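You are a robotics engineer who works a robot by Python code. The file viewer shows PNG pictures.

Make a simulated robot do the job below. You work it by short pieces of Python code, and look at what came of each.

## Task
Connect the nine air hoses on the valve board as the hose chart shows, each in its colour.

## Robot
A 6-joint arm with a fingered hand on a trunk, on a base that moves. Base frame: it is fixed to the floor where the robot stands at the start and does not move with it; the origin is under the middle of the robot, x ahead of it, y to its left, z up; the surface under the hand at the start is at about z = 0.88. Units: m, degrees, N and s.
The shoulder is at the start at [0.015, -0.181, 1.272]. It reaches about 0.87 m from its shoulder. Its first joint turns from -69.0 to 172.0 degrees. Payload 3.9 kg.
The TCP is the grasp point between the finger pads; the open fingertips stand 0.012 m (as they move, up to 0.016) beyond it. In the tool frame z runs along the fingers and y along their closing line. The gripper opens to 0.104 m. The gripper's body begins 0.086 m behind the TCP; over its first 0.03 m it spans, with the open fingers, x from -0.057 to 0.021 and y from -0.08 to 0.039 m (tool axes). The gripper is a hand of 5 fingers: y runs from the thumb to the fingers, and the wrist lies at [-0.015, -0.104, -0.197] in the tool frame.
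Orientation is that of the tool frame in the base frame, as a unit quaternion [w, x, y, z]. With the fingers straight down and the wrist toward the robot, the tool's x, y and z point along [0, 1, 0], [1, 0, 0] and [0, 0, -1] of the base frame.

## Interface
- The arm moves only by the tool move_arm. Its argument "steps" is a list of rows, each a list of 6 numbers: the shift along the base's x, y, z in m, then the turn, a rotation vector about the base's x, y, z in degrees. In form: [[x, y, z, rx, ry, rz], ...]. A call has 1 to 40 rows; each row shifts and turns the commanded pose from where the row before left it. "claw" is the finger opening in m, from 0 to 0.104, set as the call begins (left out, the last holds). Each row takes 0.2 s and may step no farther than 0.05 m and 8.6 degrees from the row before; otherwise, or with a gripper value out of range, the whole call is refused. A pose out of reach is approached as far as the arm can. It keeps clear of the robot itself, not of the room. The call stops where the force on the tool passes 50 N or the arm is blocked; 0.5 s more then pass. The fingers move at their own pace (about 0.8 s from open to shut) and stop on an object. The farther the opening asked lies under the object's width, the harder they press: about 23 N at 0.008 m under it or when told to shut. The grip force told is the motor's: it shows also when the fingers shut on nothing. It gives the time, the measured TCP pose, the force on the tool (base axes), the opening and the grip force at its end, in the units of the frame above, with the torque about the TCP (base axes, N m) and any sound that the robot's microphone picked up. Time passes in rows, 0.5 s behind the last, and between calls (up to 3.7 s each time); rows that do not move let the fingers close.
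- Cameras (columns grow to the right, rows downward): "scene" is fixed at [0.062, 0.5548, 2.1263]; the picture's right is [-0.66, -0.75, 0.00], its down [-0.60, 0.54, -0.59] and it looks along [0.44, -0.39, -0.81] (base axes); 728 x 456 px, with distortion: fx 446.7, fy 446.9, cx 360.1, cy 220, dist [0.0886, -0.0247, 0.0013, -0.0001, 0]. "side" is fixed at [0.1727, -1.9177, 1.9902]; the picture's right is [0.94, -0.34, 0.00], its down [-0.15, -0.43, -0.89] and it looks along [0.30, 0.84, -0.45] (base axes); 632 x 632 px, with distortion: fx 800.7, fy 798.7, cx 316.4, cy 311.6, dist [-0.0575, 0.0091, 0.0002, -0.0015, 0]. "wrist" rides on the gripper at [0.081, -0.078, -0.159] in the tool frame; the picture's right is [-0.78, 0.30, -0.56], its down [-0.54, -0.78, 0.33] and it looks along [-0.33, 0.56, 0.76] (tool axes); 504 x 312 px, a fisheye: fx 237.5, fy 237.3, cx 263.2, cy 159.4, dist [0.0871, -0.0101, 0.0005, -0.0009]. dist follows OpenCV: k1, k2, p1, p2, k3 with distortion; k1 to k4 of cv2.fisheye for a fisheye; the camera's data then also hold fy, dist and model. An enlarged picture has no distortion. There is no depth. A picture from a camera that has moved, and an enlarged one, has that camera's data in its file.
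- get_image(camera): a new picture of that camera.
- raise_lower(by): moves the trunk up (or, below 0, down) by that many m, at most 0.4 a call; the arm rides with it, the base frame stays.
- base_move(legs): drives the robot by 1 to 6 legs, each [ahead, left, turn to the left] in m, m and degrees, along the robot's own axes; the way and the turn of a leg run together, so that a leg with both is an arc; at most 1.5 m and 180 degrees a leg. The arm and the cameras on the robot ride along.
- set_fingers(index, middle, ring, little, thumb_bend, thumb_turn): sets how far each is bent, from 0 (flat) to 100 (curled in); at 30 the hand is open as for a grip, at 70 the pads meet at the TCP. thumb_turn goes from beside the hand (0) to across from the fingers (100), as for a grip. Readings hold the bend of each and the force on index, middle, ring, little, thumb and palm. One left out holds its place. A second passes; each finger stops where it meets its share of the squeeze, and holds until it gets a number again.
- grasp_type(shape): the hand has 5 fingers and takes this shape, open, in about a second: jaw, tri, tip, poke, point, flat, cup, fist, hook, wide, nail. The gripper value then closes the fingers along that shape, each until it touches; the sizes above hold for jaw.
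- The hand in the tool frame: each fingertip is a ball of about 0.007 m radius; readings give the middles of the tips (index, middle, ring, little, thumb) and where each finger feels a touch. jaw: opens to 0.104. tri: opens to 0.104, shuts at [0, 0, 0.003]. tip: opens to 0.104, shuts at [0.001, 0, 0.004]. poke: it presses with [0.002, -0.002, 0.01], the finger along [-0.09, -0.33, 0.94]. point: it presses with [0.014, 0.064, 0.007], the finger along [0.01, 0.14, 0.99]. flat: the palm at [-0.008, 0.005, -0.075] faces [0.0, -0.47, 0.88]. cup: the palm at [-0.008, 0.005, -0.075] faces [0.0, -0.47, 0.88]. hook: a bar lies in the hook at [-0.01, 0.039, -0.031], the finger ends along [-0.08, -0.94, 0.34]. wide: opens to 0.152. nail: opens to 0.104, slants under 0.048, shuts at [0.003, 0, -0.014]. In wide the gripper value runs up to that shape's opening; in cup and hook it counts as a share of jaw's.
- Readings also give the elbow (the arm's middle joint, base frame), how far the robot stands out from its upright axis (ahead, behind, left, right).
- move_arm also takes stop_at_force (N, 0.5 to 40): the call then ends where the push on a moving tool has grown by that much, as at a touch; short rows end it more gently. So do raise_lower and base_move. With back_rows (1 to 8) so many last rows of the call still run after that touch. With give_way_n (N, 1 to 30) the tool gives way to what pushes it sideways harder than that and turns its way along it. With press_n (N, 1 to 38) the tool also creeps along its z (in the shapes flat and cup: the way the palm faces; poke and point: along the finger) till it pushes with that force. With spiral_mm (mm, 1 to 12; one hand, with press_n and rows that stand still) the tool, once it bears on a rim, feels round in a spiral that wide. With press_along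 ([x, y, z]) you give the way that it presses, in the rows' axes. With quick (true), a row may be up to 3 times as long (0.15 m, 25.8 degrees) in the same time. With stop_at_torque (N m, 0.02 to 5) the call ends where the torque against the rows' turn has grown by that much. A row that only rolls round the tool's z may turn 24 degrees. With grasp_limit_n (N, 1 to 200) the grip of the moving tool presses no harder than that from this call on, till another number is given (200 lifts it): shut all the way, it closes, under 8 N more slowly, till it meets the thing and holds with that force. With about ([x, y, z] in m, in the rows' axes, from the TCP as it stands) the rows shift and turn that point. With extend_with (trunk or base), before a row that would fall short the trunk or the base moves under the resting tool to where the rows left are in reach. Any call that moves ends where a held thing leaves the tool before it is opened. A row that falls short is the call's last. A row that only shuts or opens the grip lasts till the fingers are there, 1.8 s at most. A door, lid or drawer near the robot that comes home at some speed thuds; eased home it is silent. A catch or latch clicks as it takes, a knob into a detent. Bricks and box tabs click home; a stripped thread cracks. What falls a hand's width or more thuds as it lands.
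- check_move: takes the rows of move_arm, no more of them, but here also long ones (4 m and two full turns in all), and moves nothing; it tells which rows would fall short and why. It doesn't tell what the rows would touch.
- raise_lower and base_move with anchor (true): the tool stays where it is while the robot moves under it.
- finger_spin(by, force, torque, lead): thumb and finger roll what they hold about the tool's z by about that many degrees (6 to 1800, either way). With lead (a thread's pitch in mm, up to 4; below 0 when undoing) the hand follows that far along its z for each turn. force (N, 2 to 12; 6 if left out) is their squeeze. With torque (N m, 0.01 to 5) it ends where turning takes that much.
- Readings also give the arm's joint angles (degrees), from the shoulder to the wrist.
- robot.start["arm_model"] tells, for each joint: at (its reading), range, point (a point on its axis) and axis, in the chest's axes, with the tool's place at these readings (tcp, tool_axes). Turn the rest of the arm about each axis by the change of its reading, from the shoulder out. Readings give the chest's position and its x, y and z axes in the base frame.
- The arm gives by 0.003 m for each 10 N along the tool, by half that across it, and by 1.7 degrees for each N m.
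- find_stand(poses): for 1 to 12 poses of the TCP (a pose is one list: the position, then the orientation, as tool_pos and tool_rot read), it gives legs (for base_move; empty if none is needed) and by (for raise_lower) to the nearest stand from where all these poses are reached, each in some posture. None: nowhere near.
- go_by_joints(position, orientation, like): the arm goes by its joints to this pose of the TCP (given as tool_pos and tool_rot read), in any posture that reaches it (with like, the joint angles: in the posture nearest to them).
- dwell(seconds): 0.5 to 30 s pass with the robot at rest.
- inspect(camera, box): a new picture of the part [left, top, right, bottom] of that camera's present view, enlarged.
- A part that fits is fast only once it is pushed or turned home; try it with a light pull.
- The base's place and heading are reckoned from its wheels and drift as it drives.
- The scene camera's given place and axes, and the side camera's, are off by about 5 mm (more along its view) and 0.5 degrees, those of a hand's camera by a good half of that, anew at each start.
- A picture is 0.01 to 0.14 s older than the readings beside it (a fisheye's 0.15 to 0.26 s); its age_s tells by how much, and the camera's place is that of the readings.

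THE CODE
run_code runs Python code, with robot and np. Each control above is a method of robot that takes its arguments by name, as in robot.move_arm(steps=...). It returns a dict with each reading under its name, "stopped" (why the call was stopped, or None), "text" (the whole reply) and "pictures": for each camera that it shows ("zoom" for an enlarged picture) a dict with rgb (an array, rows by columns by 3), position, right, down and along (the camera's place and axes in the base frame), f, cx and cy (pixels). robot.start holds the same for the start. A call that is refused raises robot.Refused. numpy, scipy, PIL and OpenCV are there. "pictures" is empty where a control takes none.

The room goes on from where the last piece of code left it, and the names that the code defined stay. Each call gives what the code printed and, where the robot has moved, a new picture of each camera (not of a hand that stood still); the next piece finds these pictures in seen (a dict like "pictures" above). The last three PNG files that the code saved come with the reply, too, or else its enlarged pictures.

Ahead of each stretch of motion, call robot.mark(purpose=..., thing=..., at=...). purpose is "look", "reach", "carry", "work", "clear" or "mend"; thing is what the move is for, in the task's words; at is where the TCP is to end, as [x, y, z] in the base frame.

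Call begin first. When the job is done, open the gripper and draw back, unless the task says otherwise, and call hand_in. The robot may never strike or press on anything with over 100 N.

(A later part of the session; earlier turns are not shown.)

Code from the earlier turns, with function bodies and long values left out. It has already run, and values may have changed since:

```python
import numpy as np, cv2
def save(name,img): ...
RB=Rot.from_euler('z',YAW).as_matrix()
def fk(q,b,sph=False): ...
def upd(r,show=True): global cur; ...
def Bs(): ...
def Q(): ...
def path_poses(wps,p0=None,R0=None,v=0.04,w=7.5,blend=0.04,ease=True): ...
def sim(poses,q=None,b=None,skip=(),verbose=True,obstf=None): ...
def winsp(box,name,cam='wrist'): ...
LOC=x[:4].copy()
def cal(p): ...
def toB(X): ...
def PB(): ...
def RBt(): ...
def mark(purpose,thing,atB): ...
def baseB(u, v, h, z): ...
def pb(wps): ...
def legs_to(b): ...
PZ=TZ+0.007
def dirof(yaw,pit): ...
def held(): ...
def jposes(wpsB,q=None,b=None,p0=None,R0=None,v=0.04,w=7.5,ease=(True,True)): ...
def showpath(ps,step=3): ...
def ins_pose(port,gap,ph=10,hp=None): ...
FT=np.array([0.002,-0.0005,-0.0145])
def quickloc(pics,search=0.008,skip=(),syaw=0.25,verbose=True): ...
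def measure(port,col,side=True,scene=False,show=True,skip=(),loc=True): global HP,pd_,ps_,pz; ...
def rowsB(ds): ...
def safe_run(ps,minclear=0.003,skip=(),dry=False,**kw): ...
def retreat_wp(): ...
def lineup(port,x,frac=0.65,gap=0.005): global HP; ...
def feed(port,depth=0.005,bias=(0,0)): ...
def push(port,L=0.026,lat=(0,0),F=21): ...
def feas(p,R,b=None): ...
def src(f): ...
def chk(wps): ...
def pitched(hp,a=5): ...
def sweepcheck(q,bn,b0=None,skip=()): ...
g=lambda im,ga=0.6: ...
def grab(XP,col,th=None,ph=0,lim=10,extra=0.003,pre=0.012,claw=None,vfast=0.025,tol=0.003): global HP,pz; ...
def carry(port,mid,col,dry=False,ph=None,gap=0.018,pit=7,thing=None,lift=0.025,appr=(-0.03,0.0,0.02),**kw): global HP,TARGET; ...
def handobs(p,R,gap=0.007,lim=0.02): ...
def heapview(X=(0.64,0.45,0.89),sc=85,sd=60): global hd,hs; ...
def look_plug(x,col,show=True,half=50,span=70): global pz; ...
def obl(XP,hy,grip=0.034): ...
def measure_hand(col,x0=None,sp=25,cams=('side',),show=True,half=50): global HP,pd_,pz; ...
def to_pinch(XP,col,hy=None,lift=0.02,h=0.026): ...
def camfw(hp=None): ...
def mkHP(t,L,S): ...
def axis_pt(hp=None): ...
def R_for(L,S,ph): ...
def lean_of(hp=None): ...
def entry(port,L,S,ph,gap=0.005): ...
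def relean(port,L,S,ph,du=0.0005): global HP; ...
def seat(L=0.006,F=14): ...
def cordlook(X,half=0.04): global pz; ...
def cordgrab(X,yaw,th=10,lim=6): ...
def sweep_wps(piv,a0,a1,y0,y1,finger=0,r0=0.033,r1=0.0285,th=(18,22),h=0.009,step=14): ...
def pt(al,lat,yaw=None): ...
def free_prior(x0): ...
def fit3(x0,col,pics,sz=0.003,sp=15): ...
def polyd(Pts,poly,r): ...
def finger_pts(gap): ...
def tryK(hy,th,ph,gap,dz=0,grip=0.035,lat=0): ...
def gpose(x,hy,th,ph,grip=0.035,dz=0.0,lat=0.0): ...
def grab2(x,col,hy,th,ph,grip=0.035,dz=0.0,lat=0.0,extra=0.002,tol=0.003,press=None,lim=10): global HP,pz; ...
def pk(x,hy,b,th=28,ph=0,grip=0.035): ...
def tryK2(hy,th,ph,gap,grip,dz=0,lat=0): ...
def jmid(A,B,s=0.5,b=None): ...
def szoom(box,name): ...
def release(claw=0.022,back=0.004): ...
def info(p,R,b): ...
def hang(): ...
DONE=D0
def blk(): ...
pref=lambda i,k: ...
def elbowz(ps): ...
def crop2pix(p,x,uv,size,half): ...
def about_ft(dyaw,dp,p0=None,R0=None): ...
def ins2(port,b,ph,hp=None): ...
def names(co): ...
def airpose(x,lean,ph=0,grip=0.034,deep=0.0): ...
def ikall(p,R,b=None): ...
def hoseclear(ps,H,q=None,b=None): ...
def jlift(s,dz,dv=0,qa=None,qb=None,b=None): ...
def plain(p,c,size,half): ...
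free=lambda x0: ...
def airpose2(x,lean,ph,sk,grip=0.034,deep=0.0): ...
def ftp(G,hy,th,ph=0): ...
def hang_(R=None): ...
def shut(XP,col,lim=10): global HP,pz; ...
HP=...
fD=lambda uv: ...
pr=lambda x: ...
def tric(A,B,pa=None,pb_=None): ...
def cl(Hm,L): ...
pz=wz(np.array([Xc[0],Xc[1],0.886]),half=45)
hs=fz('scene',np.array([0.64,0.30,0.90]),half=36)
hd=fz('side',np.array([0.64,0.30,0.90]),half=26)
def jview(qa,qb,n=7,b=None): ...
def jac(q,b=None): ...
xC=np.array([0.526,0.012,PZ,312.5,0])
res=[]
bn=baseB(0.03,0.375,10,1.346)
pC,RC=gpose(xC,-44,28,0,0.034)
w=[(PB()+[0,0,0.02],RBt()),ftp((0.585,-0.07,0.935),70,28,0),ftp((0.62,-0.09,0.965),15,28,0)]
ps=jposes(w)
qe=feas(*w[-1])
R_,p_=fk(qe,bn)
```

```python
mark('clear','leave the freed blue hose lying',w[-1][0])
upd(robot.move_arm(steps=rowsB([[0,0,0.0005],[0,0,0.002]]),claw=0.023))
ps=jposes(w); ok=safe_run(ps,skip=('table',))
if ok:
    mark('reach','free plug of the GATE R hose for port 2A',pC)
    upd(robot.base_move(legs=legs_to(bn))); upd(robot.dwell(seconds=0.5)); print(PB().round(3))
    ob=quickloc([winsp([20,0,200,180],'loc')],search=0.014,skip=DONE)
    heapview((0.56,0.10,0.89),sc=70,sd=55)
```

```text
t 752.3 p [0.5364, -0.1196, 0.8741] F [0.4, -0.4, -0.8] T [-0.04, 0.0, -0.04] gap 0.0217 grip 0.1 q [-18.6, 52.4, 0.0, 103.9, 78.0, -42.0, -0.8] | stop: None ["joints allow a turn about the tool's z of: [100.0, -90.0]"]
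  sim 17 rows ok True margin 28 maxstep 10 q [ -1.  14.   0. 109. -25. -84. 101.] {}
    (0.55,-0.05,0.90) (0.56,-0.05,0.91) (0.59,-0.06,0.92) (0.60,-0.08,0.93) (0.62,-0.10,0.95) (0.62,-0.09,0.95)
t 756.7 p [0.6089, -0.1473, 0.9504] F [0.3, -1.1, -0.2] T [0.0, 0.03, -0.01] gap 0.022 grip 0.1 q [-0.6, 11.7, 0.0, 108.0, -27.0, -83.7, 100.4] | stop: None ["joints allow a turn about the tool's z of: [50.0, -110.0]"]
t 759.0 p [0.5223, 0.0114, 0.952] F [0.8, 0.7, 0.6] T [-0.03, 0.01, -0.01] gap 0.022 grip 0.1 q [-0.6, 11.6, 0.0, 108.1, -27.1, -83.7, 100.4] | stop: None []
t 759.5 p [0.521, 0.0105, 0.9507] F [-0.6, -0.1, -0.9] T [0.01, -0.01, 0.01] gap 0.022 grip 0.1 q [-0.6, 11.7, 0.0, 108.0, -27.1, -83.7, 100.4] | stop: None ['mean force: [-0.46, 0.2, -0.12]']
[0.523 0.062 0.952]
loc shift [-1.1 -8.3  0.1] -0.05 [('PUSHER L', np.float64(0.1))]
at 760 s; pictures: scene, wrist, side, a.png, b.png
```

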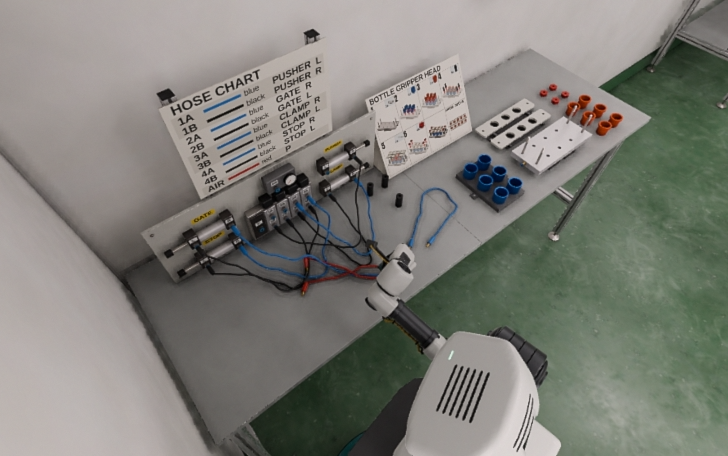

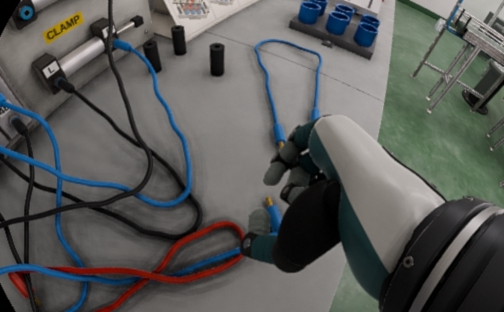

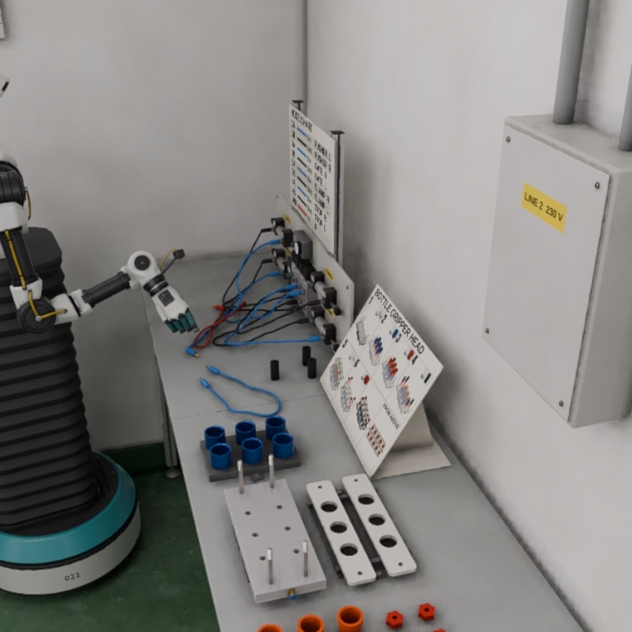

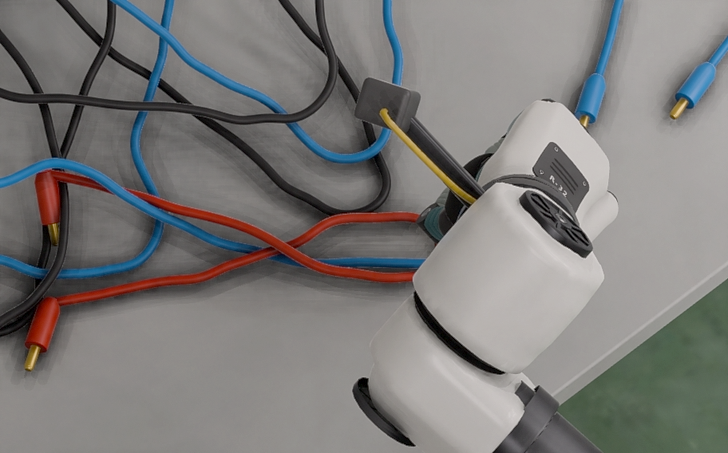

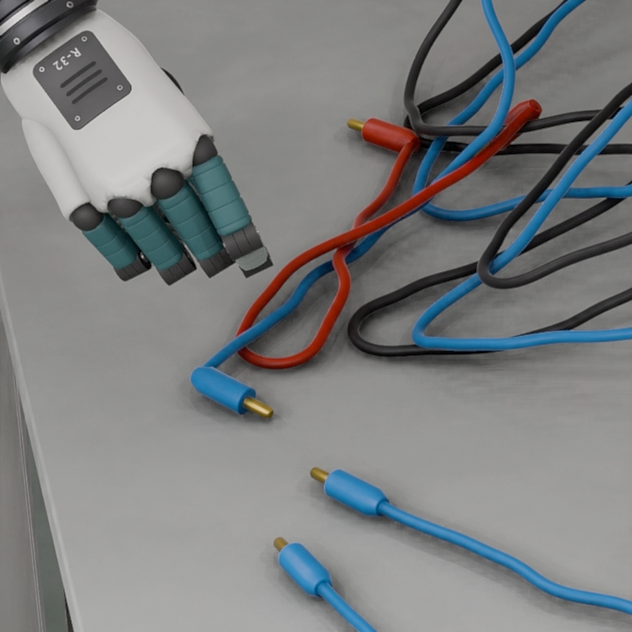

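```python
pC,RC=gpose(xC,-44,28,0,0.033)
ps=jposes([(pC+[0,0,0.022],RC)]); ok=safe_run(ps+[ps[-1]],claw=0.021)
if ok: XP=look_plug(xC,'blue'); save('a.png',g(pz['rgb'],0.7))
```

```text
sim 10 rows ok True margin 9 maxstep 6 q [  17.    5.    0.   77.  -39. -106.  145.] {'table': (0.025, 9, 24)}
    (0.52,0.05,0.95) (0.52,0.04,0.92) (0.51,0.03,0.90) (0.51,0.03,0.90)
t 761.9 p [0.5072, -0.0079, 0.896] F [0.4, -0.8, 0.0] T [0.0, -0.05, -0.01] gap 0.0211 grip 0.2 q [16.9, 4.5, 0.0, 75.8, -39.5, -106.6, 144.4] | stop: None ["joints allow a turn about the tool's z of: [20.0, -270.0]"]
plug [  0.523   0.017   0.889 315.515   0.05 ] [44] moved [-2.5  4.6 -0. ] 3.0 True
at 762 s; pictures: scene, wrist, side, o1.png, a.png
```

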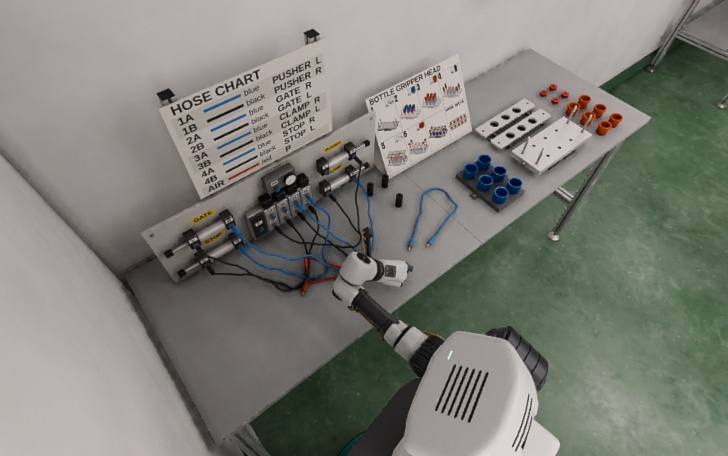

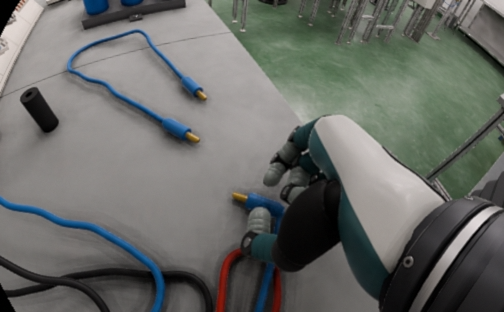

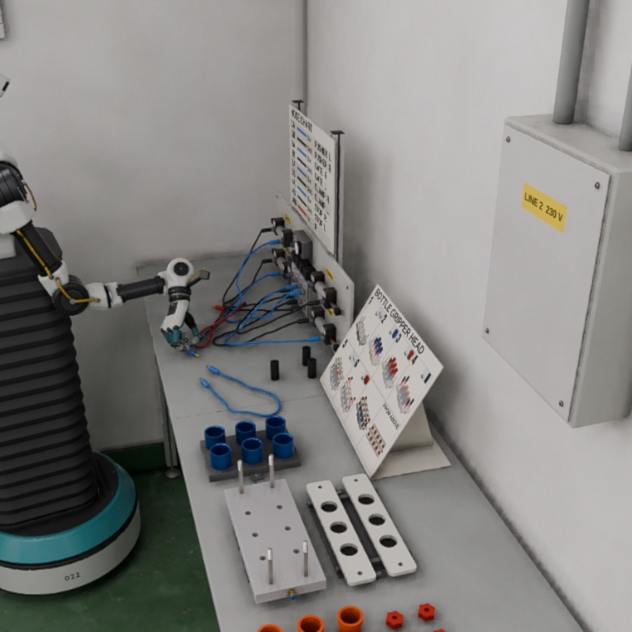

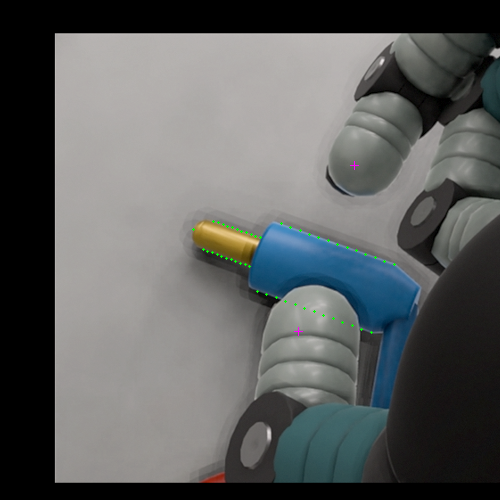

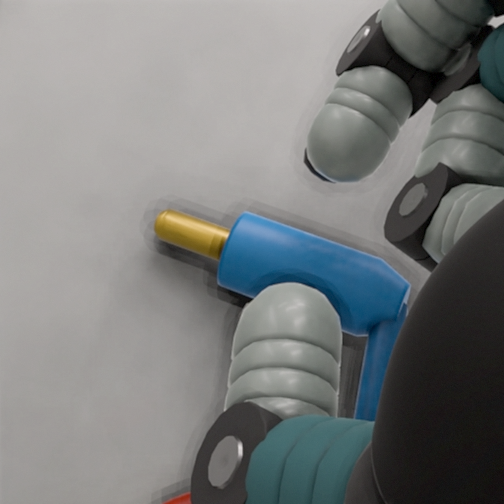

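```python
grab(obl(XP,-44,0.033),'blue',extra=0.004,pre=0.011,vfast=0.012); print(camfw())
```

```text
t 763.7 p [0.4989, -0.0077, 0.8773] F [-0.9, -0.4, 0.7] T [0.05, -0.02, 0.01] gap 0.0211 grip 0.0 q [15.5, 4.1, 0.0, 74.0, -39.3, -104.3, 147.2] | stop: stopped in row 5: the force on the tool changed by as much as was asked; the commanded pose now lies on the row's line, as far along as the tool got ["joints allow a turn about the tool's z of: [30.0, -290.0]", "stopped in row 5: the force on the tool changed by as much as was asked; the commanded pose now lies on the row's line, as far along as the tool got"]
  down: err [-1.7 -2.2  3.5] tips z [0.891 0.893] []
too high, not closed
-27.4
at 764 s; pictures: scene, wrist, side
```

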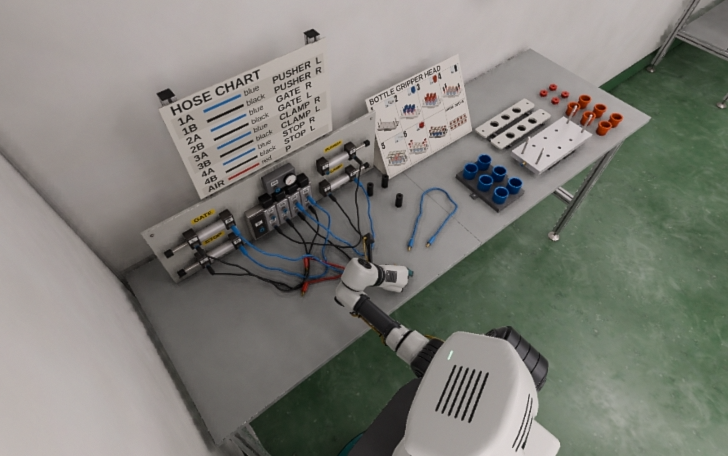

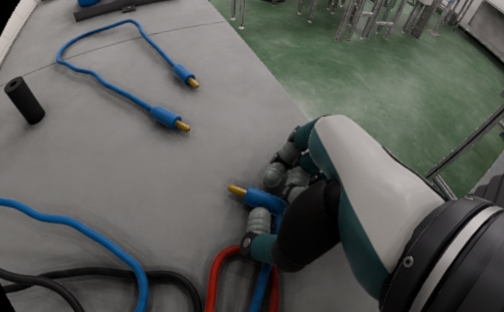

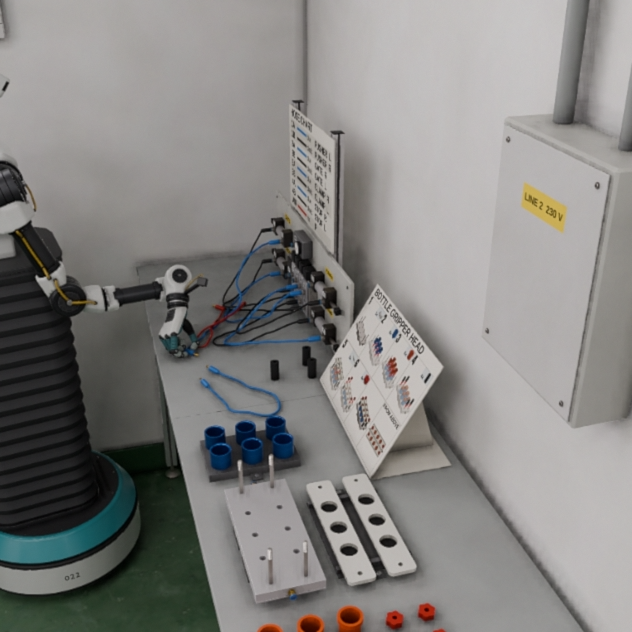

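```python
XP2=look_plug(XP,'blue'); tW=winsp([205,140,335,270],'tW'); save('a.png',g(tW['rgb'],0.6)); tA=szoom([165,330,205,365],'tA'); save('b.png',g(tA['rgb'],0.6))
```

```text
plug [  0.522   0.018   0.889 312.736   0.067] [48] moved [-1.5  1.2 -0. ] -2.8 True
at 764 s; pictures: o1.png, a.png, b.png
```

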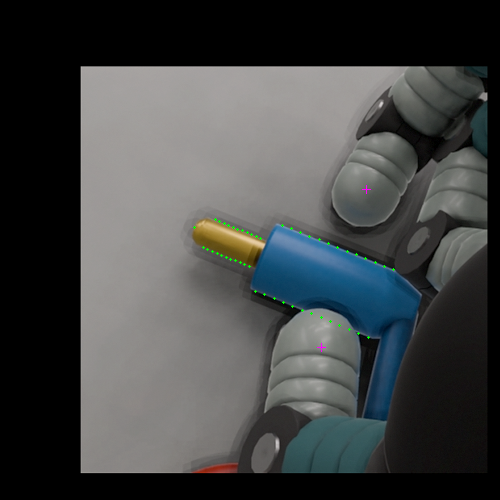

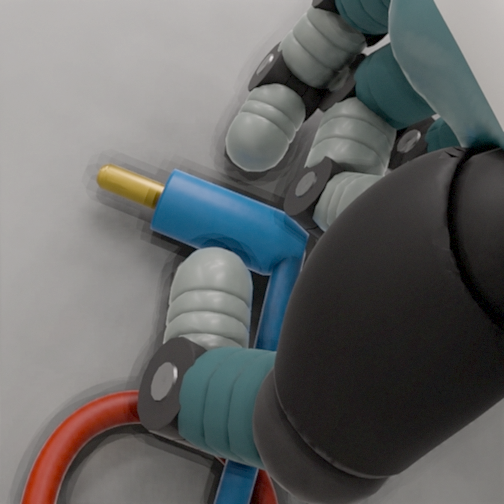

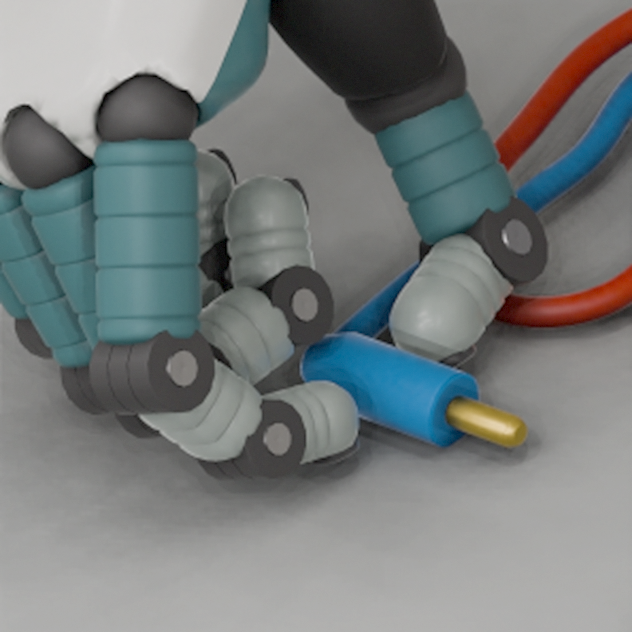

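```python
shut(XP2,'blue'); print(camfw())
```

```text
t 766.5 p [0.4994, -0.0073, 0.8763] F [0.5, 0.4, 4.0] T [0.02, 0.0, -0.02] gap 0.006 grip 10.1 q [15.6, 4.0, 0.0, 73.7, -39.4, -104.1, 147.4] | stop: None ['mean force: [0.41, 0.34, 3.29]', 'touch: [[0.0036, 0.005, -0.0097], -, -, -, [0.0047, -0.0089, -0.0111]]', "joints allow a turn about the tool's z of: [30.0, -290.0]"]
  closed [array([0.497, 0.031, 0.888]), None, None, None, array([0.507, 0.041, 0.89 ])] [11.0, 0.0, 0.0, 0.0, 11.9, 0.1] [0.891 0.892]
in hand: tip [ 0.029 -0.005  0.003] lean 28.2 skew -4.0 grip@27.9 mm, axis beyond contacts -0.1 mm, lateral -0.6
-25.6
at 767 s; pictures: scene, wrist, side, o1.png
```

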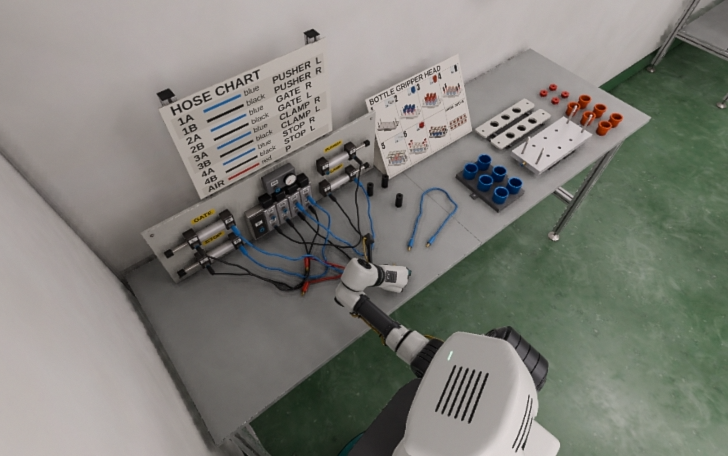

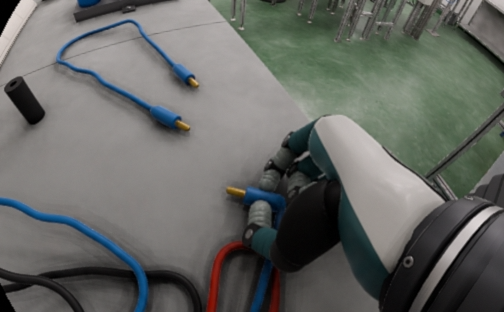

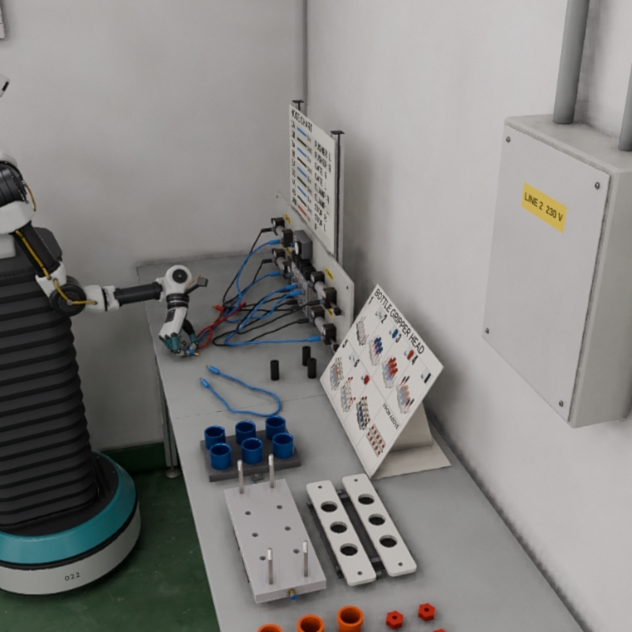

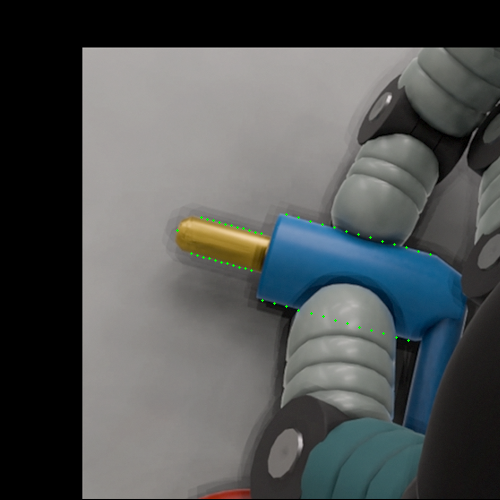

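```python
p0=PB(); R=RBt(); dv=0.032*dirof(-58,0)
mark('mend','seat the pinch on the GATE R hose plug',p0+dv)
w=[(p0+dv*0.3+[0,0,0.004],R),(p0+dv*0.85+[0,0,0.003],R),(p0+dv+[0,0,0.0005],R)]
ok=safe_run(path_poses(pb(w),v=0.012),skip=('table',))
upd(robot.move_arm(steps=rowsB([[0,0,0],[0,0,0.002],[0,0,0.004],[0,0,0],[0,0,0]]),claw=0.022))
x0=XP2.copy(); x0[:3]+=dv; XP=look_plug(x0,'blue'); tW=winsp([195,140,345,290],'tW'); save('a.png',g(tW['rgb'],0.6)); tA=szoom([165,332,205,367],'tA'); save('b.png',g(tA['rgb'],0.6))
```

```text
sim 4 rows ok True margin 11 maxstep 1 q [  18.    8.    0.   70.  -35. -102.  147.] {}
    (0.50,0.03,0.88) (0.52,0.01,0.88)
t 768.4 p [0.5121, -0.0359, 0.8761] F [1.5, -0.1, 2.1] T [0.01, 0.05, -0.04] gap 0.0061 grip 10.3 q [17.9, 7.6, 0.0, 70.0, -36.1, -102.2, 147.2] | stop: None ['touch: [[0.0039, 0.0046, -0.0098], -, -, -, [0.0043, -0.0082, -0.0115]]', "joints allow a turn about the tool's z of: [30.0, -310.0]"]
t 770.2 p [0.5124, -0.0363, 0.8807] F [0.5, 0.3, 0.5] T [-0.03, -0.03, 0.02] gap 0.0223 grip 0.1 q [17.9, 7.7, 0.0, 70.8, -36.2, -102.8, 146.7] | stop: None ['mean force: [0.09, 0.06, 0.34]', "joints allow a turn about the tool's z of: [30.0, -310.0]"]
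plug [  0.526  -0.011   0.889 290.683   0.044] [43] moved [-13.3  -1.3   0. ] -22.1 True
at 770 s; pictures: scene, wrist, side, o1.png, a.png, b.png
```

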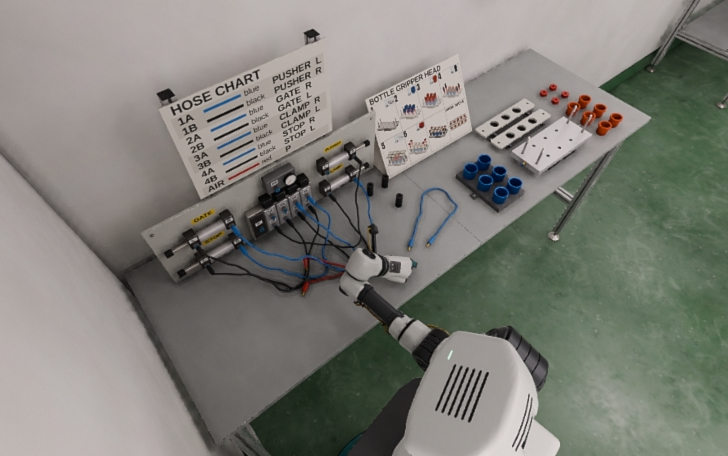

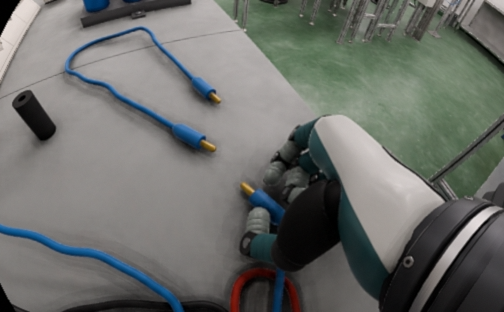

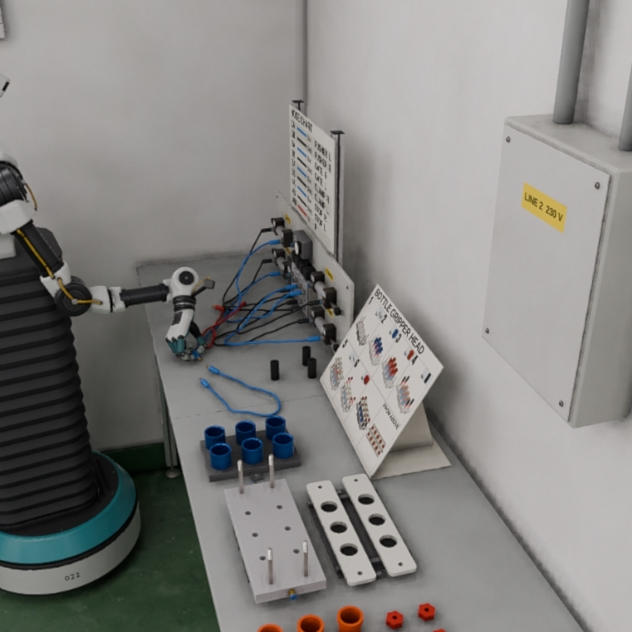

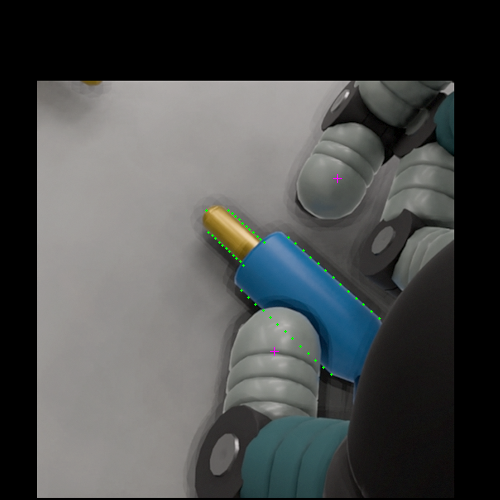

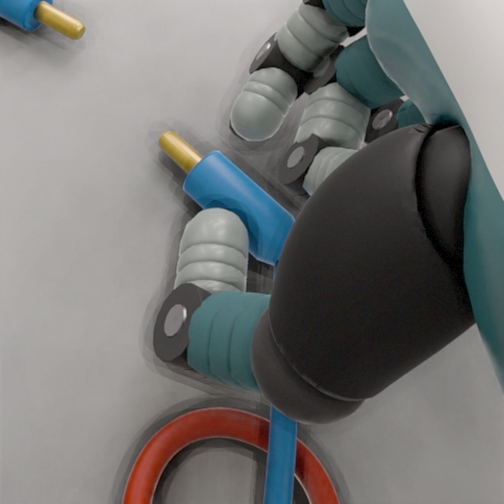

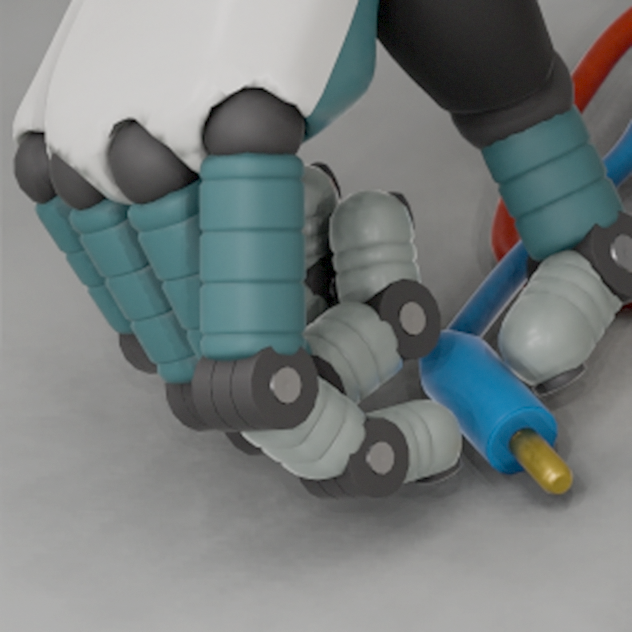

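```python
for hy in (-50,-56,-62): print(hy,ikall(*gpose(XP,hy,28,0,0.036)),ikall(gpose(XP,hy,28,0,0.036)[0]+[0,0,0.008],gpose(XP,hy,28,0,0.036)[1]))
p,R=gpose(XP,-56,28,0,0.036)
ps=path_poses(pb([(p+[0,0,0.008],R)]),v=0.006,w=5,ease=False); ok=safe_run(ps+[ps[-1]]*2,skip=('table',))
if ok: XP=look_plug(XP,'blue')
```

```text
-50 [([21, 7, 0, 67, -35, -105, 152], 10, 3)] [([21, 7, 0, 68, -35, -106, 151], 9, 3)]
-56 [([24, 7, 0, 62, -33, -108, 157], 7, 10)] [([24, 7, 0, 64, -34, -109, 156], 6, 11)]
-62 [([27, 7, 0, 58, -31, -110, 163], 5, 19)] [([27, 7, 0, 60, -31, -112, 162], 3, 19)]
  sim 5 rows ok True margin 6 maxstep 3 q [  24.    7.    0.   64.  -34. -109.  156.] {}
    (0.52,0.01,0.88) (0.52,0.02,0.88)
t 771.3 p [0.5133, -0.0232, 0.883] F [0.1, -0.1, -0.4] T [-0.01, 0.05, 0.0] gap 0.0221 grip 0.2 q [23.8, 6.4, 0.0, 63.2, -34.5, -109.0, 156.5] | stop: None ['mean force: [-0.14, 0.45, 0.03]', "joints allow a turn about the tool's z of: [10.0, -290.0]"]
plug [  0.525  -0.01    0.889 291.154   0.058] [54] moved [-1.   0.4 -0. ] 0.5 True
at 771 s; pictures: scene, wrist, side, o1.png
```

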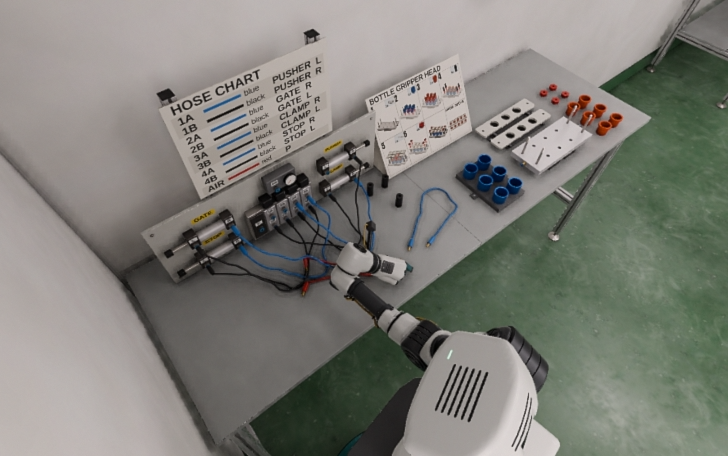

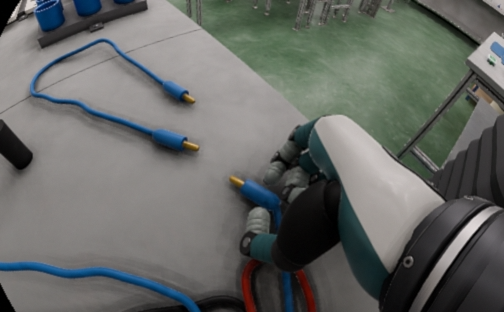

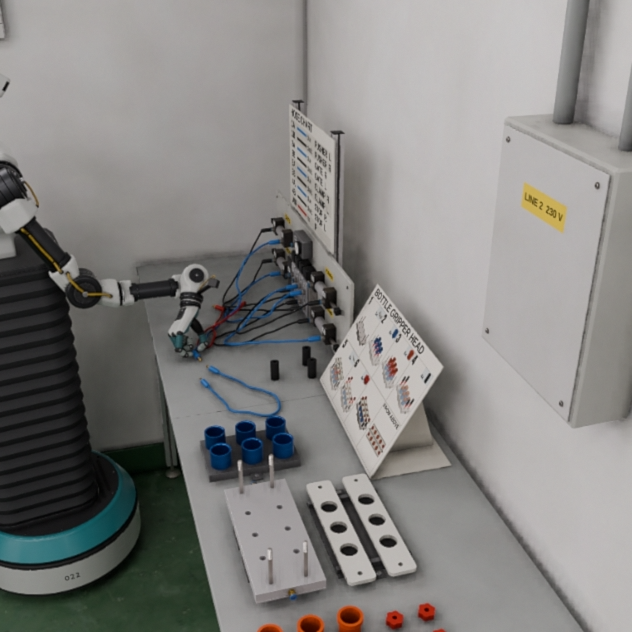

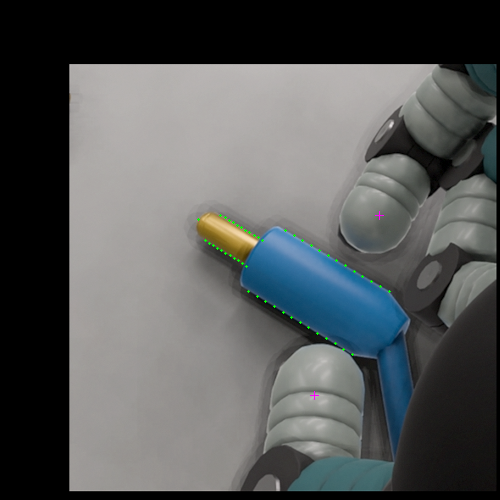

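```python
grab(obl(XP,-57,0.0355),'blue',extra=0.004,pre=0.004,vfast=0.006,tol=0.004); print(camfw())
```

```text
t 772.7 p [0.5109, -0.0263, 0.8736] F [0.3, 0.2, 0.9] T [0.01, 0.0, -0.02] gap 0.0232 grip 0.0 q [24.0, 6.6, 0.0, 61.4, -33.4, -108.6, 158.3] | stop: stopped in row 4: the force on the tool changed by as much as was asked; the commanded pose now lies on the row's line, as far along as the tool got ['touch: [-, -, -, -, [-0.0025, -0.0206, -0.008]]', "joints allow a turn about the tool's z of: [10.0, -300.0]", "stopped in row 4: the force on the tool changed by as much as was asked; the commanded pose now lies on the row's line, as far along as the tool got"]
  down: err [ 0.9 -2.2 -0.2] tips z [0.888 0.89 ] [None, None, None, None, array([0.529, 0.032, 0.881])]
t 775.3 p [0.5108, -0.026, 0.8732] F [-0.7, 0.1, 4.6] T [-0.04, 0.07, -0.04] gap 0.0083 grip 9.8 q [24.2, 6.5, 0.0, 61.0, -33.5, -108.4, 158.5] | stop: None ['mean force: [-0.21, 0.11, 3.97]', 'touch: [[0.0023, 0.0089, -0.0124], -, -, -, [0.0022, -0.0081, -0.0164]]', "joints allow a turn about the tool's z of: [10.0, -320.0]"]
  closed [array([0.505, 0.015, 0.887]), None, None, None, array([0.519, 0.026, 0.89 ])] [13.9, 0.0, 0.0, 0.0, 9.8, 0.0] [0.889 0.889]
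in hand: tip [0.032 0.001 0.001] lean 28.1 skew 3.1 grip@33.7 mm, axis beyond contacts -0.6 mm, lateral -1.0
-36.9
at 775 s; pictures: scene, wrist, side, o1.png
```

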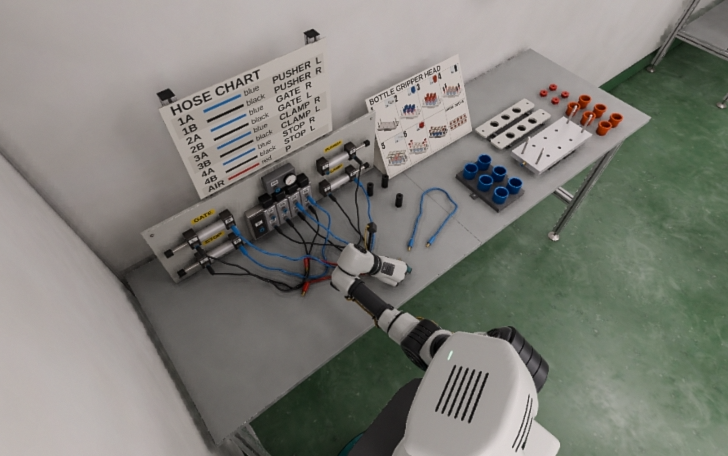

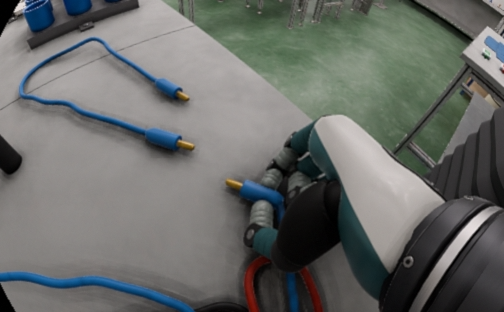

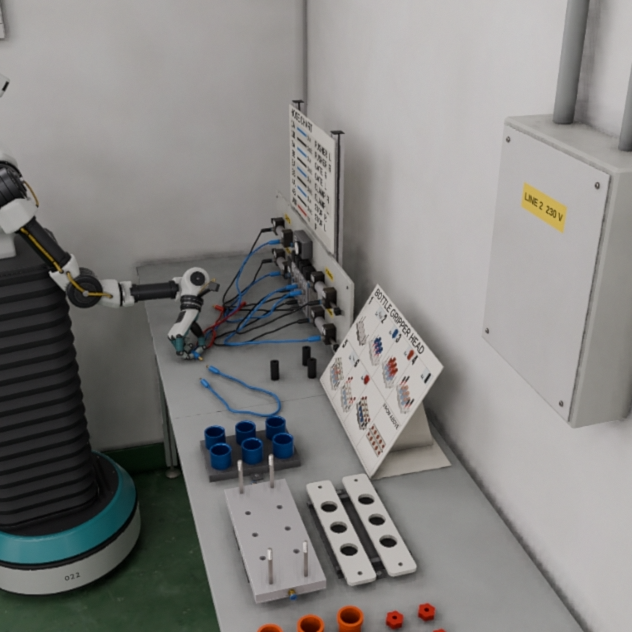

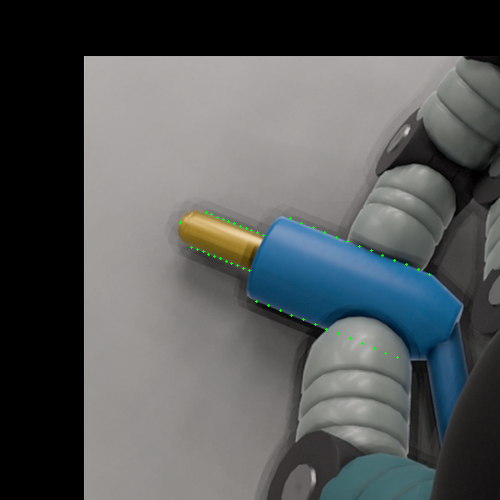

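```python
cs,cd=cal(hs),cal(hd)
H1B=tric([(0,97),(60,98),(140,107),(220,117),(275,120),(315,103),(332,70),(325,30),(318,0)],[(632,245),(590,255),(550,275),(505,286),(483,272),(495,240),(530,195),(580,140),(632,85)]); print(H1B)
H3A=tric([(125,0),(165,35),(215,75),(270,103),(305,140),(345,158)],[(632,105),(590,150),(540,215),(480,268),(430,315),(417,340)]); print(H3A)
```

```text
[[0.766 0.215 0.858 0.027]
 [0.75  0.187 0.867 0.015]
 [0.724 0.153 0.877 0.   ]
 [0.682 0.12  0.885 0.   ]
 [0.655 0.097 0.894 0.   ]
 [0.641 0.076 0.911 0.   ]
 [0.641 0.063 0.936 0.   ]
 [0.655 0.057 0.959 0.   ]
 [0.666 0.054 0.974 0.   ]]
[[0.736 0.144 0.966 0.006]
 [0.715 0.135 0.954 0.   ]
 [0.685 0.12  0.93  0.   ]
 [0.655 0.1   0.916 0.   ]
 [0.629 0.093 0.9   0.   ]
 [0.608 0.078 0.89  0.   ]]
at 775 s; pictures: none, as the robot has not moved
```

```python
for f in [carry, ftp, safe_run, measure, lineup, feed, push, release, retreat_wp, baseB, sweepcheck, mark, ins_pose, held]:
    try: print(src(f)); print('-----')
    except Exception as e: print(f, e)
print(PB(), hang_(), Q(), Bs())
```

```text
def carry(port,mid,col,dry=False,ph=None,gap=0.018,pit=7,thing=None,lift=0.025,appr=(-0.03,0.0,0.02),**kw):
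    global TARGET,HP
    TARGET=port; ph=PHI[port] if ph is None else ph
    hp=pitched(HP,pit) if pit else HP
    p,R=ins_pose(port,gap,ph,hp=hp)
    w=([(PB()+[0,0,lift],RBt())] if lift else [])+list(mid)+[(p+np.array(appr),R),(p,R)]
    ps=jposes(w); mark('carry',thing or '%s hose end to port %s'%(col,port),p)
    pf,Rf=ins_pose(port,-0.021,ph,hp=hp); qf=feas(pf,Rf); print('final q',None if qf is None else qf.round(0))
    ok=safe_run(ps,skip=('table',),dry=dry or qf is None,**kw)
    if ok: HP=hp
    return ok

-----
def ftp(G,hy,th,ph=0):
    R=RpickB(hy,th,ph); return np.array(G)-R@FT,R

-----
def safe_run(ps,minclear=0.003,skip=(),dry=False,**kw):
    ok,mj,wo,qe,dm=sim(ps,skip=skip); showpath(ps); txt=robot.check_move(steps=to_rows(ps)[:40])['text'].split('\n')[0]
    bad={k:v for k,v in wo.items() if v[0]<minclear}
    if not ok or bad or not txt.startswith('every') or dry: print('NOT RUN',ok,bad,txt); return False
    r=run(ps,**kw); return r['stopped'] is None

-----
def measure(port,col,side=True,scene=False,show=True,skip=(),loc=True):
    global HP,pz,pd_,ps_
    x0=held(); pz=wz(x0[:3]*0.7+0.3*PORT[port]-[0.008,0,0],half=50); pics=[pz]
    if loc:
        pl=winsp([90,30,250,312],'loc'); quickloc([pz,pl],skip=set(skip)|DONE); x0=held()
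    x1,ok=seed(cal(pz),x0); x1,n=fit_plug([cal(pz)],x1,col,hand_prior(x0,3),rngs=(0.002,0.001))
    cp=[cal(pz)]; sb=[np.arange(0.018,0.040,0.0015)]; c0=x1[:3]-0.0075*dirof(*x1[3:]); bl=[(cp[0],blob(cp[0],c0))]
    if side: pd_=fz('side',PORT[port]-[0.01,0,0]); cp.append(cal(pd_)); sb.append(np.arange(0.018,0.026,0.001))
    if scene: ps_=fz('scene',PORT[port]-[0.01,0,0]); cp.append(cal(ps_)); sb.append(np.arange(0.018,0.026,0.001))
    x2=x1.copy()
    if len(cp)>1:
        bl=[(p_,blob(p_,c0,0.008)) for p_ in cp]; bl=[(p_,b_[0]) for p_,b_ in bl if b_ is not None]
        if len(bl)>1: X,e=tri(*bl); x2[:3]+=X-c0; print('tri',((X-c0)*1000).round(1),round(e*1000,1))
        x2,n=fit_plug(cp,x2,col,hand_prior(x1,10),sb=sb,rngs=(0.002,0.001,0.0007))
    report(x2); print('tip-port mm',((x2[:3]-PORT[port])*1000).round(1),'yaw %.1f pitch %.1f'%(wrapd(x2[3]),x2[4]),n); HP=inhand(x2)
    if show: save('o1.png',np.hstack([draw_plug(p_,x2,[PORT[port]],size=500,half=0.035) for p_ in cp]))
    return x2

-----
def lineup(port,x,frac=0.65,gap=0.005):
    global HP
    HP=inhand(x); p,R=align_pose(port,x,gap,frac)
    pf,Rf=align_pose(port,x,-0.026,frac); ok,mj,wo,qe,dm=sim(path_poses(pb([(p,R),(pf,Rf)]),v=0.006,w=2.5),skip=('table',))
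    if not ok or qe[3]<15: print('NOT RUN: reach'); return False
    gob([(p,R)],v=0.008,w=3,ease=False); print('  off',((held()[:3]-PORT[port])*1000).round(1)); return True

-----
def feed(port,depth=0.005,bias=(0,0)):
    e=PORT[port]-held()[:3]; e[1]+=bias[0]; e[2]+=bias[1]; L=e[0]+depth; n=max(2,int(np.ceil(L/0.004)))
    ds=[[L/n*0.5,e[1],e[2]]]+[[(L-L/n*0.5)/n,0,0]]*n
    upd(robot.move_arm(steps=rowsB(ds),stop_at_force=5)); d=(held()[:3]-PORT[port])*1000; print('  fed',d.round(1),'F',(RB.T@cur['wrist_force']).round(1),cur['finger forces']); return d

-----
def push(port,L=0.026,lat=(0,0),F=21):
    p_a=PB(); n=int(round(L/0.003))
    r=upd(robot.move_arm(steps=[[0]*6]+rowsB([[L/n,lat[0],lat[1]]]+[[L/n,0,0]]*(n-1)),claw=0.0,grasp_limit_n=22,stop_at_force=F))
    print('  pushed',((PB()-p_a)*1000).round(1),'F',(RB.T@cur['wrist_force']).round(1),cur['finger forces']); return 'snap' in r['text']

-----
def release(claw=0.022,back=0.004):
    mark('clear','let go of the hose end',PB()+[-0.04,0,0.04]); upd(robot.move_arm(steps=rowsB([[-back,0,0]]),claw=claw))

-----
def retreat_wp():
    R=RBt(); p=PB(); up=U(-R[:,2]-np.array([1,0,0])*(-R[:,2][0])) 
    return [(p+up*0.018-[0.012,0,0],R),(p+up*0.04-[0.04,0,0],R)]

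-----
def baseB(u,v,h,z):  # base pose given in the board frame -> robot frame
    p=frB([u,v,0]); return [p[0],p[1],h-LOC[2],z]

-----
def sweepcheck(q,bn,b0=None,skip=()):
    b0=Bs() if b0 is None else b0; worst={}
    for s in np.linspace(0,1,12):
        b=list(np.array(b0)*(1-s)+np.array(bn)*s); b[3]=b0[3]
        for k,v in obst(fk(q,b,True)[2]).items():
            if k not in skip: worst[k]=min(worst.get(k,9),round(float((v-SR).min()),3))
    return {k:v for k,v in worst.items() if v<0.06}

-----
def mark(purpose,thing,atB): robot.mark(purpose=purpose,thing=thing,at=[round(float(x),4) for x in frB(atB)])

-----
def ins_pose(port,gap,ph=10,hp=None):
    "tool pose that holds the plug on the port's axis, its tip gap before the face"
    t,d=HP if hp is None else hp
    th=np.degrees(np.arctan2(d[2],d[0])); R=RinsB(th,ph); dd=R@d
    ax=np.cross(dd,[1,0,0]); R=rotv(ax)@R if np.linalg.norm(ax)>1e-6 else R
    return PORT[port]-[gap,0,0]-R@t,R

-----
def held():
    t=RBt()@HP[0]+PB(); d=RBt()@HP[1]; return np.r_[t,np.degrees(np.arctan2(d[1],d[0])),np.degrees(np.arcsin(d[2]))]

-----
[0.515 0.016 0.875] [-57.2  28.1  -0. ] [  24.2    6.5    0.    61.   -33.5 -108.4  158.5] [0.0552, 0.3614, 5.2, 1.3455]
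at 775 s; pictures: none, as the robot has not moved
```

```python
a=robot.get_image(camera='scene'); 
print(a.keys())
heapview([0.6,0.15,0.92])
```

```text
dict_keys(['stopped', 'text', 'taken', 'pictures'])
at 775 s; pictures: a.png, b.png
```

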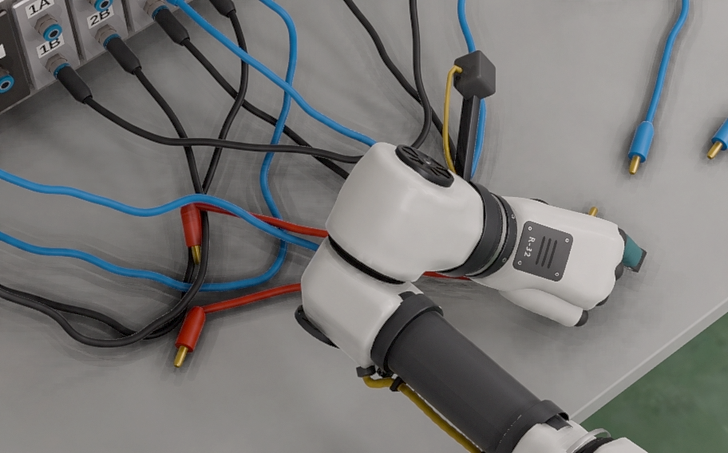

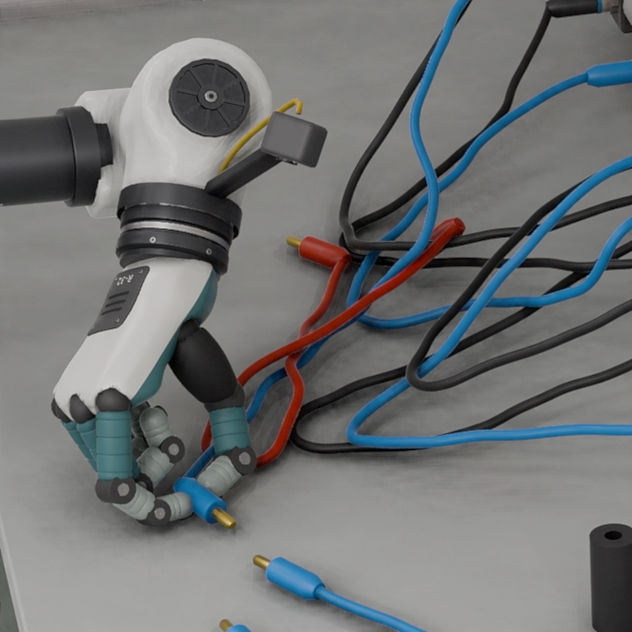

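```python
P1=ftp((0.545,0.015,0.99),-30,34)
P0=(PB()+[0,0,0.02],RBt())
ps=jposes([P0,P1])
safe_run(ps,skip=('table',),dry=True)
ok,mj,wo,qe,dm=sim(ps,skip=('table',))
for bb in [(0.085,0.31,33),(0.09,0.28,32),(0.09,0.26,32),(0.07,0.31,30)]:
    bn=baseB(*bb,1.346)
    R_,p_=fk(qe,bn)[:2]
    print(bb,toB(p_).round(3),sweepcheck(qe,bn),[ (ph,ins2('2A',bn,ph,hp=pitched(HP,5))) for ph in (-12,-6,0)])
for ph in (-14,-10,-6,-2):
    print(ph,handobs(*ins_pose('2A',-0.019,ph,hp=pitched(HP,5))))
print(FT, toB([Bs()[0],Bs()[1],0]))
```

```text
sim 6 rows ok True margin 4 maxstep 7 q [  17.    9.    0.   88.  -41. -101.  130.] {}
    (0.54,0.01,0.95) (0.55,0.01,0.98)
NOT RUN True {} every row is in reach
  sim 6 rows ok True margin 4 maxstep 7 q [  17.    9.    0.   88.  -41. -101.  130.] {}
(0.085, 0.31, 33) [0.703 0.189 0.977] {} [(-12, [(38, 29), (62, 20)]), (-6, [(44, 29), (67, 19)]), (0, [(49, 28), (71, 18)])]
(0.09, 0.28, 32) [0.706 0.148 0.977] {} [(-12, [(33, 30), (59, 20)]), (-6, [(40, 29), (63, 19)]), (0, [(46, 28), (68, 19)])]
(0.09, 0.26, 32) [0.706 0.128 0.977] {} [(-12, [(28, 26), (55, 20)]), (-6, [(36, 29), (60, 20)]), (0, [(42, 28), (65, 19)])]
(0.07, 0.31, 30) [0.681 0.157 0.977] {} [(-12, [(21, 19), (54, 24)]), (-6, [(30, 28), (58, 23)]), (0, [(37, 34), (63, 22)])]
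-14 {'ports': (9, 15), 'plugs': (11, 18)}
-10 {'ports': (9, 15), 'plugs': (9, 18)}
-6 {'ports': (10, 15), 'plugs': (7, 20)}
-2 {'ports': (10, 15), 'plugs': (4, 20)}
[ 0.002 -0.001 -0.015] [0.029 0.365 0.001]
at 775 s; pictures: scene, wrist, side
```

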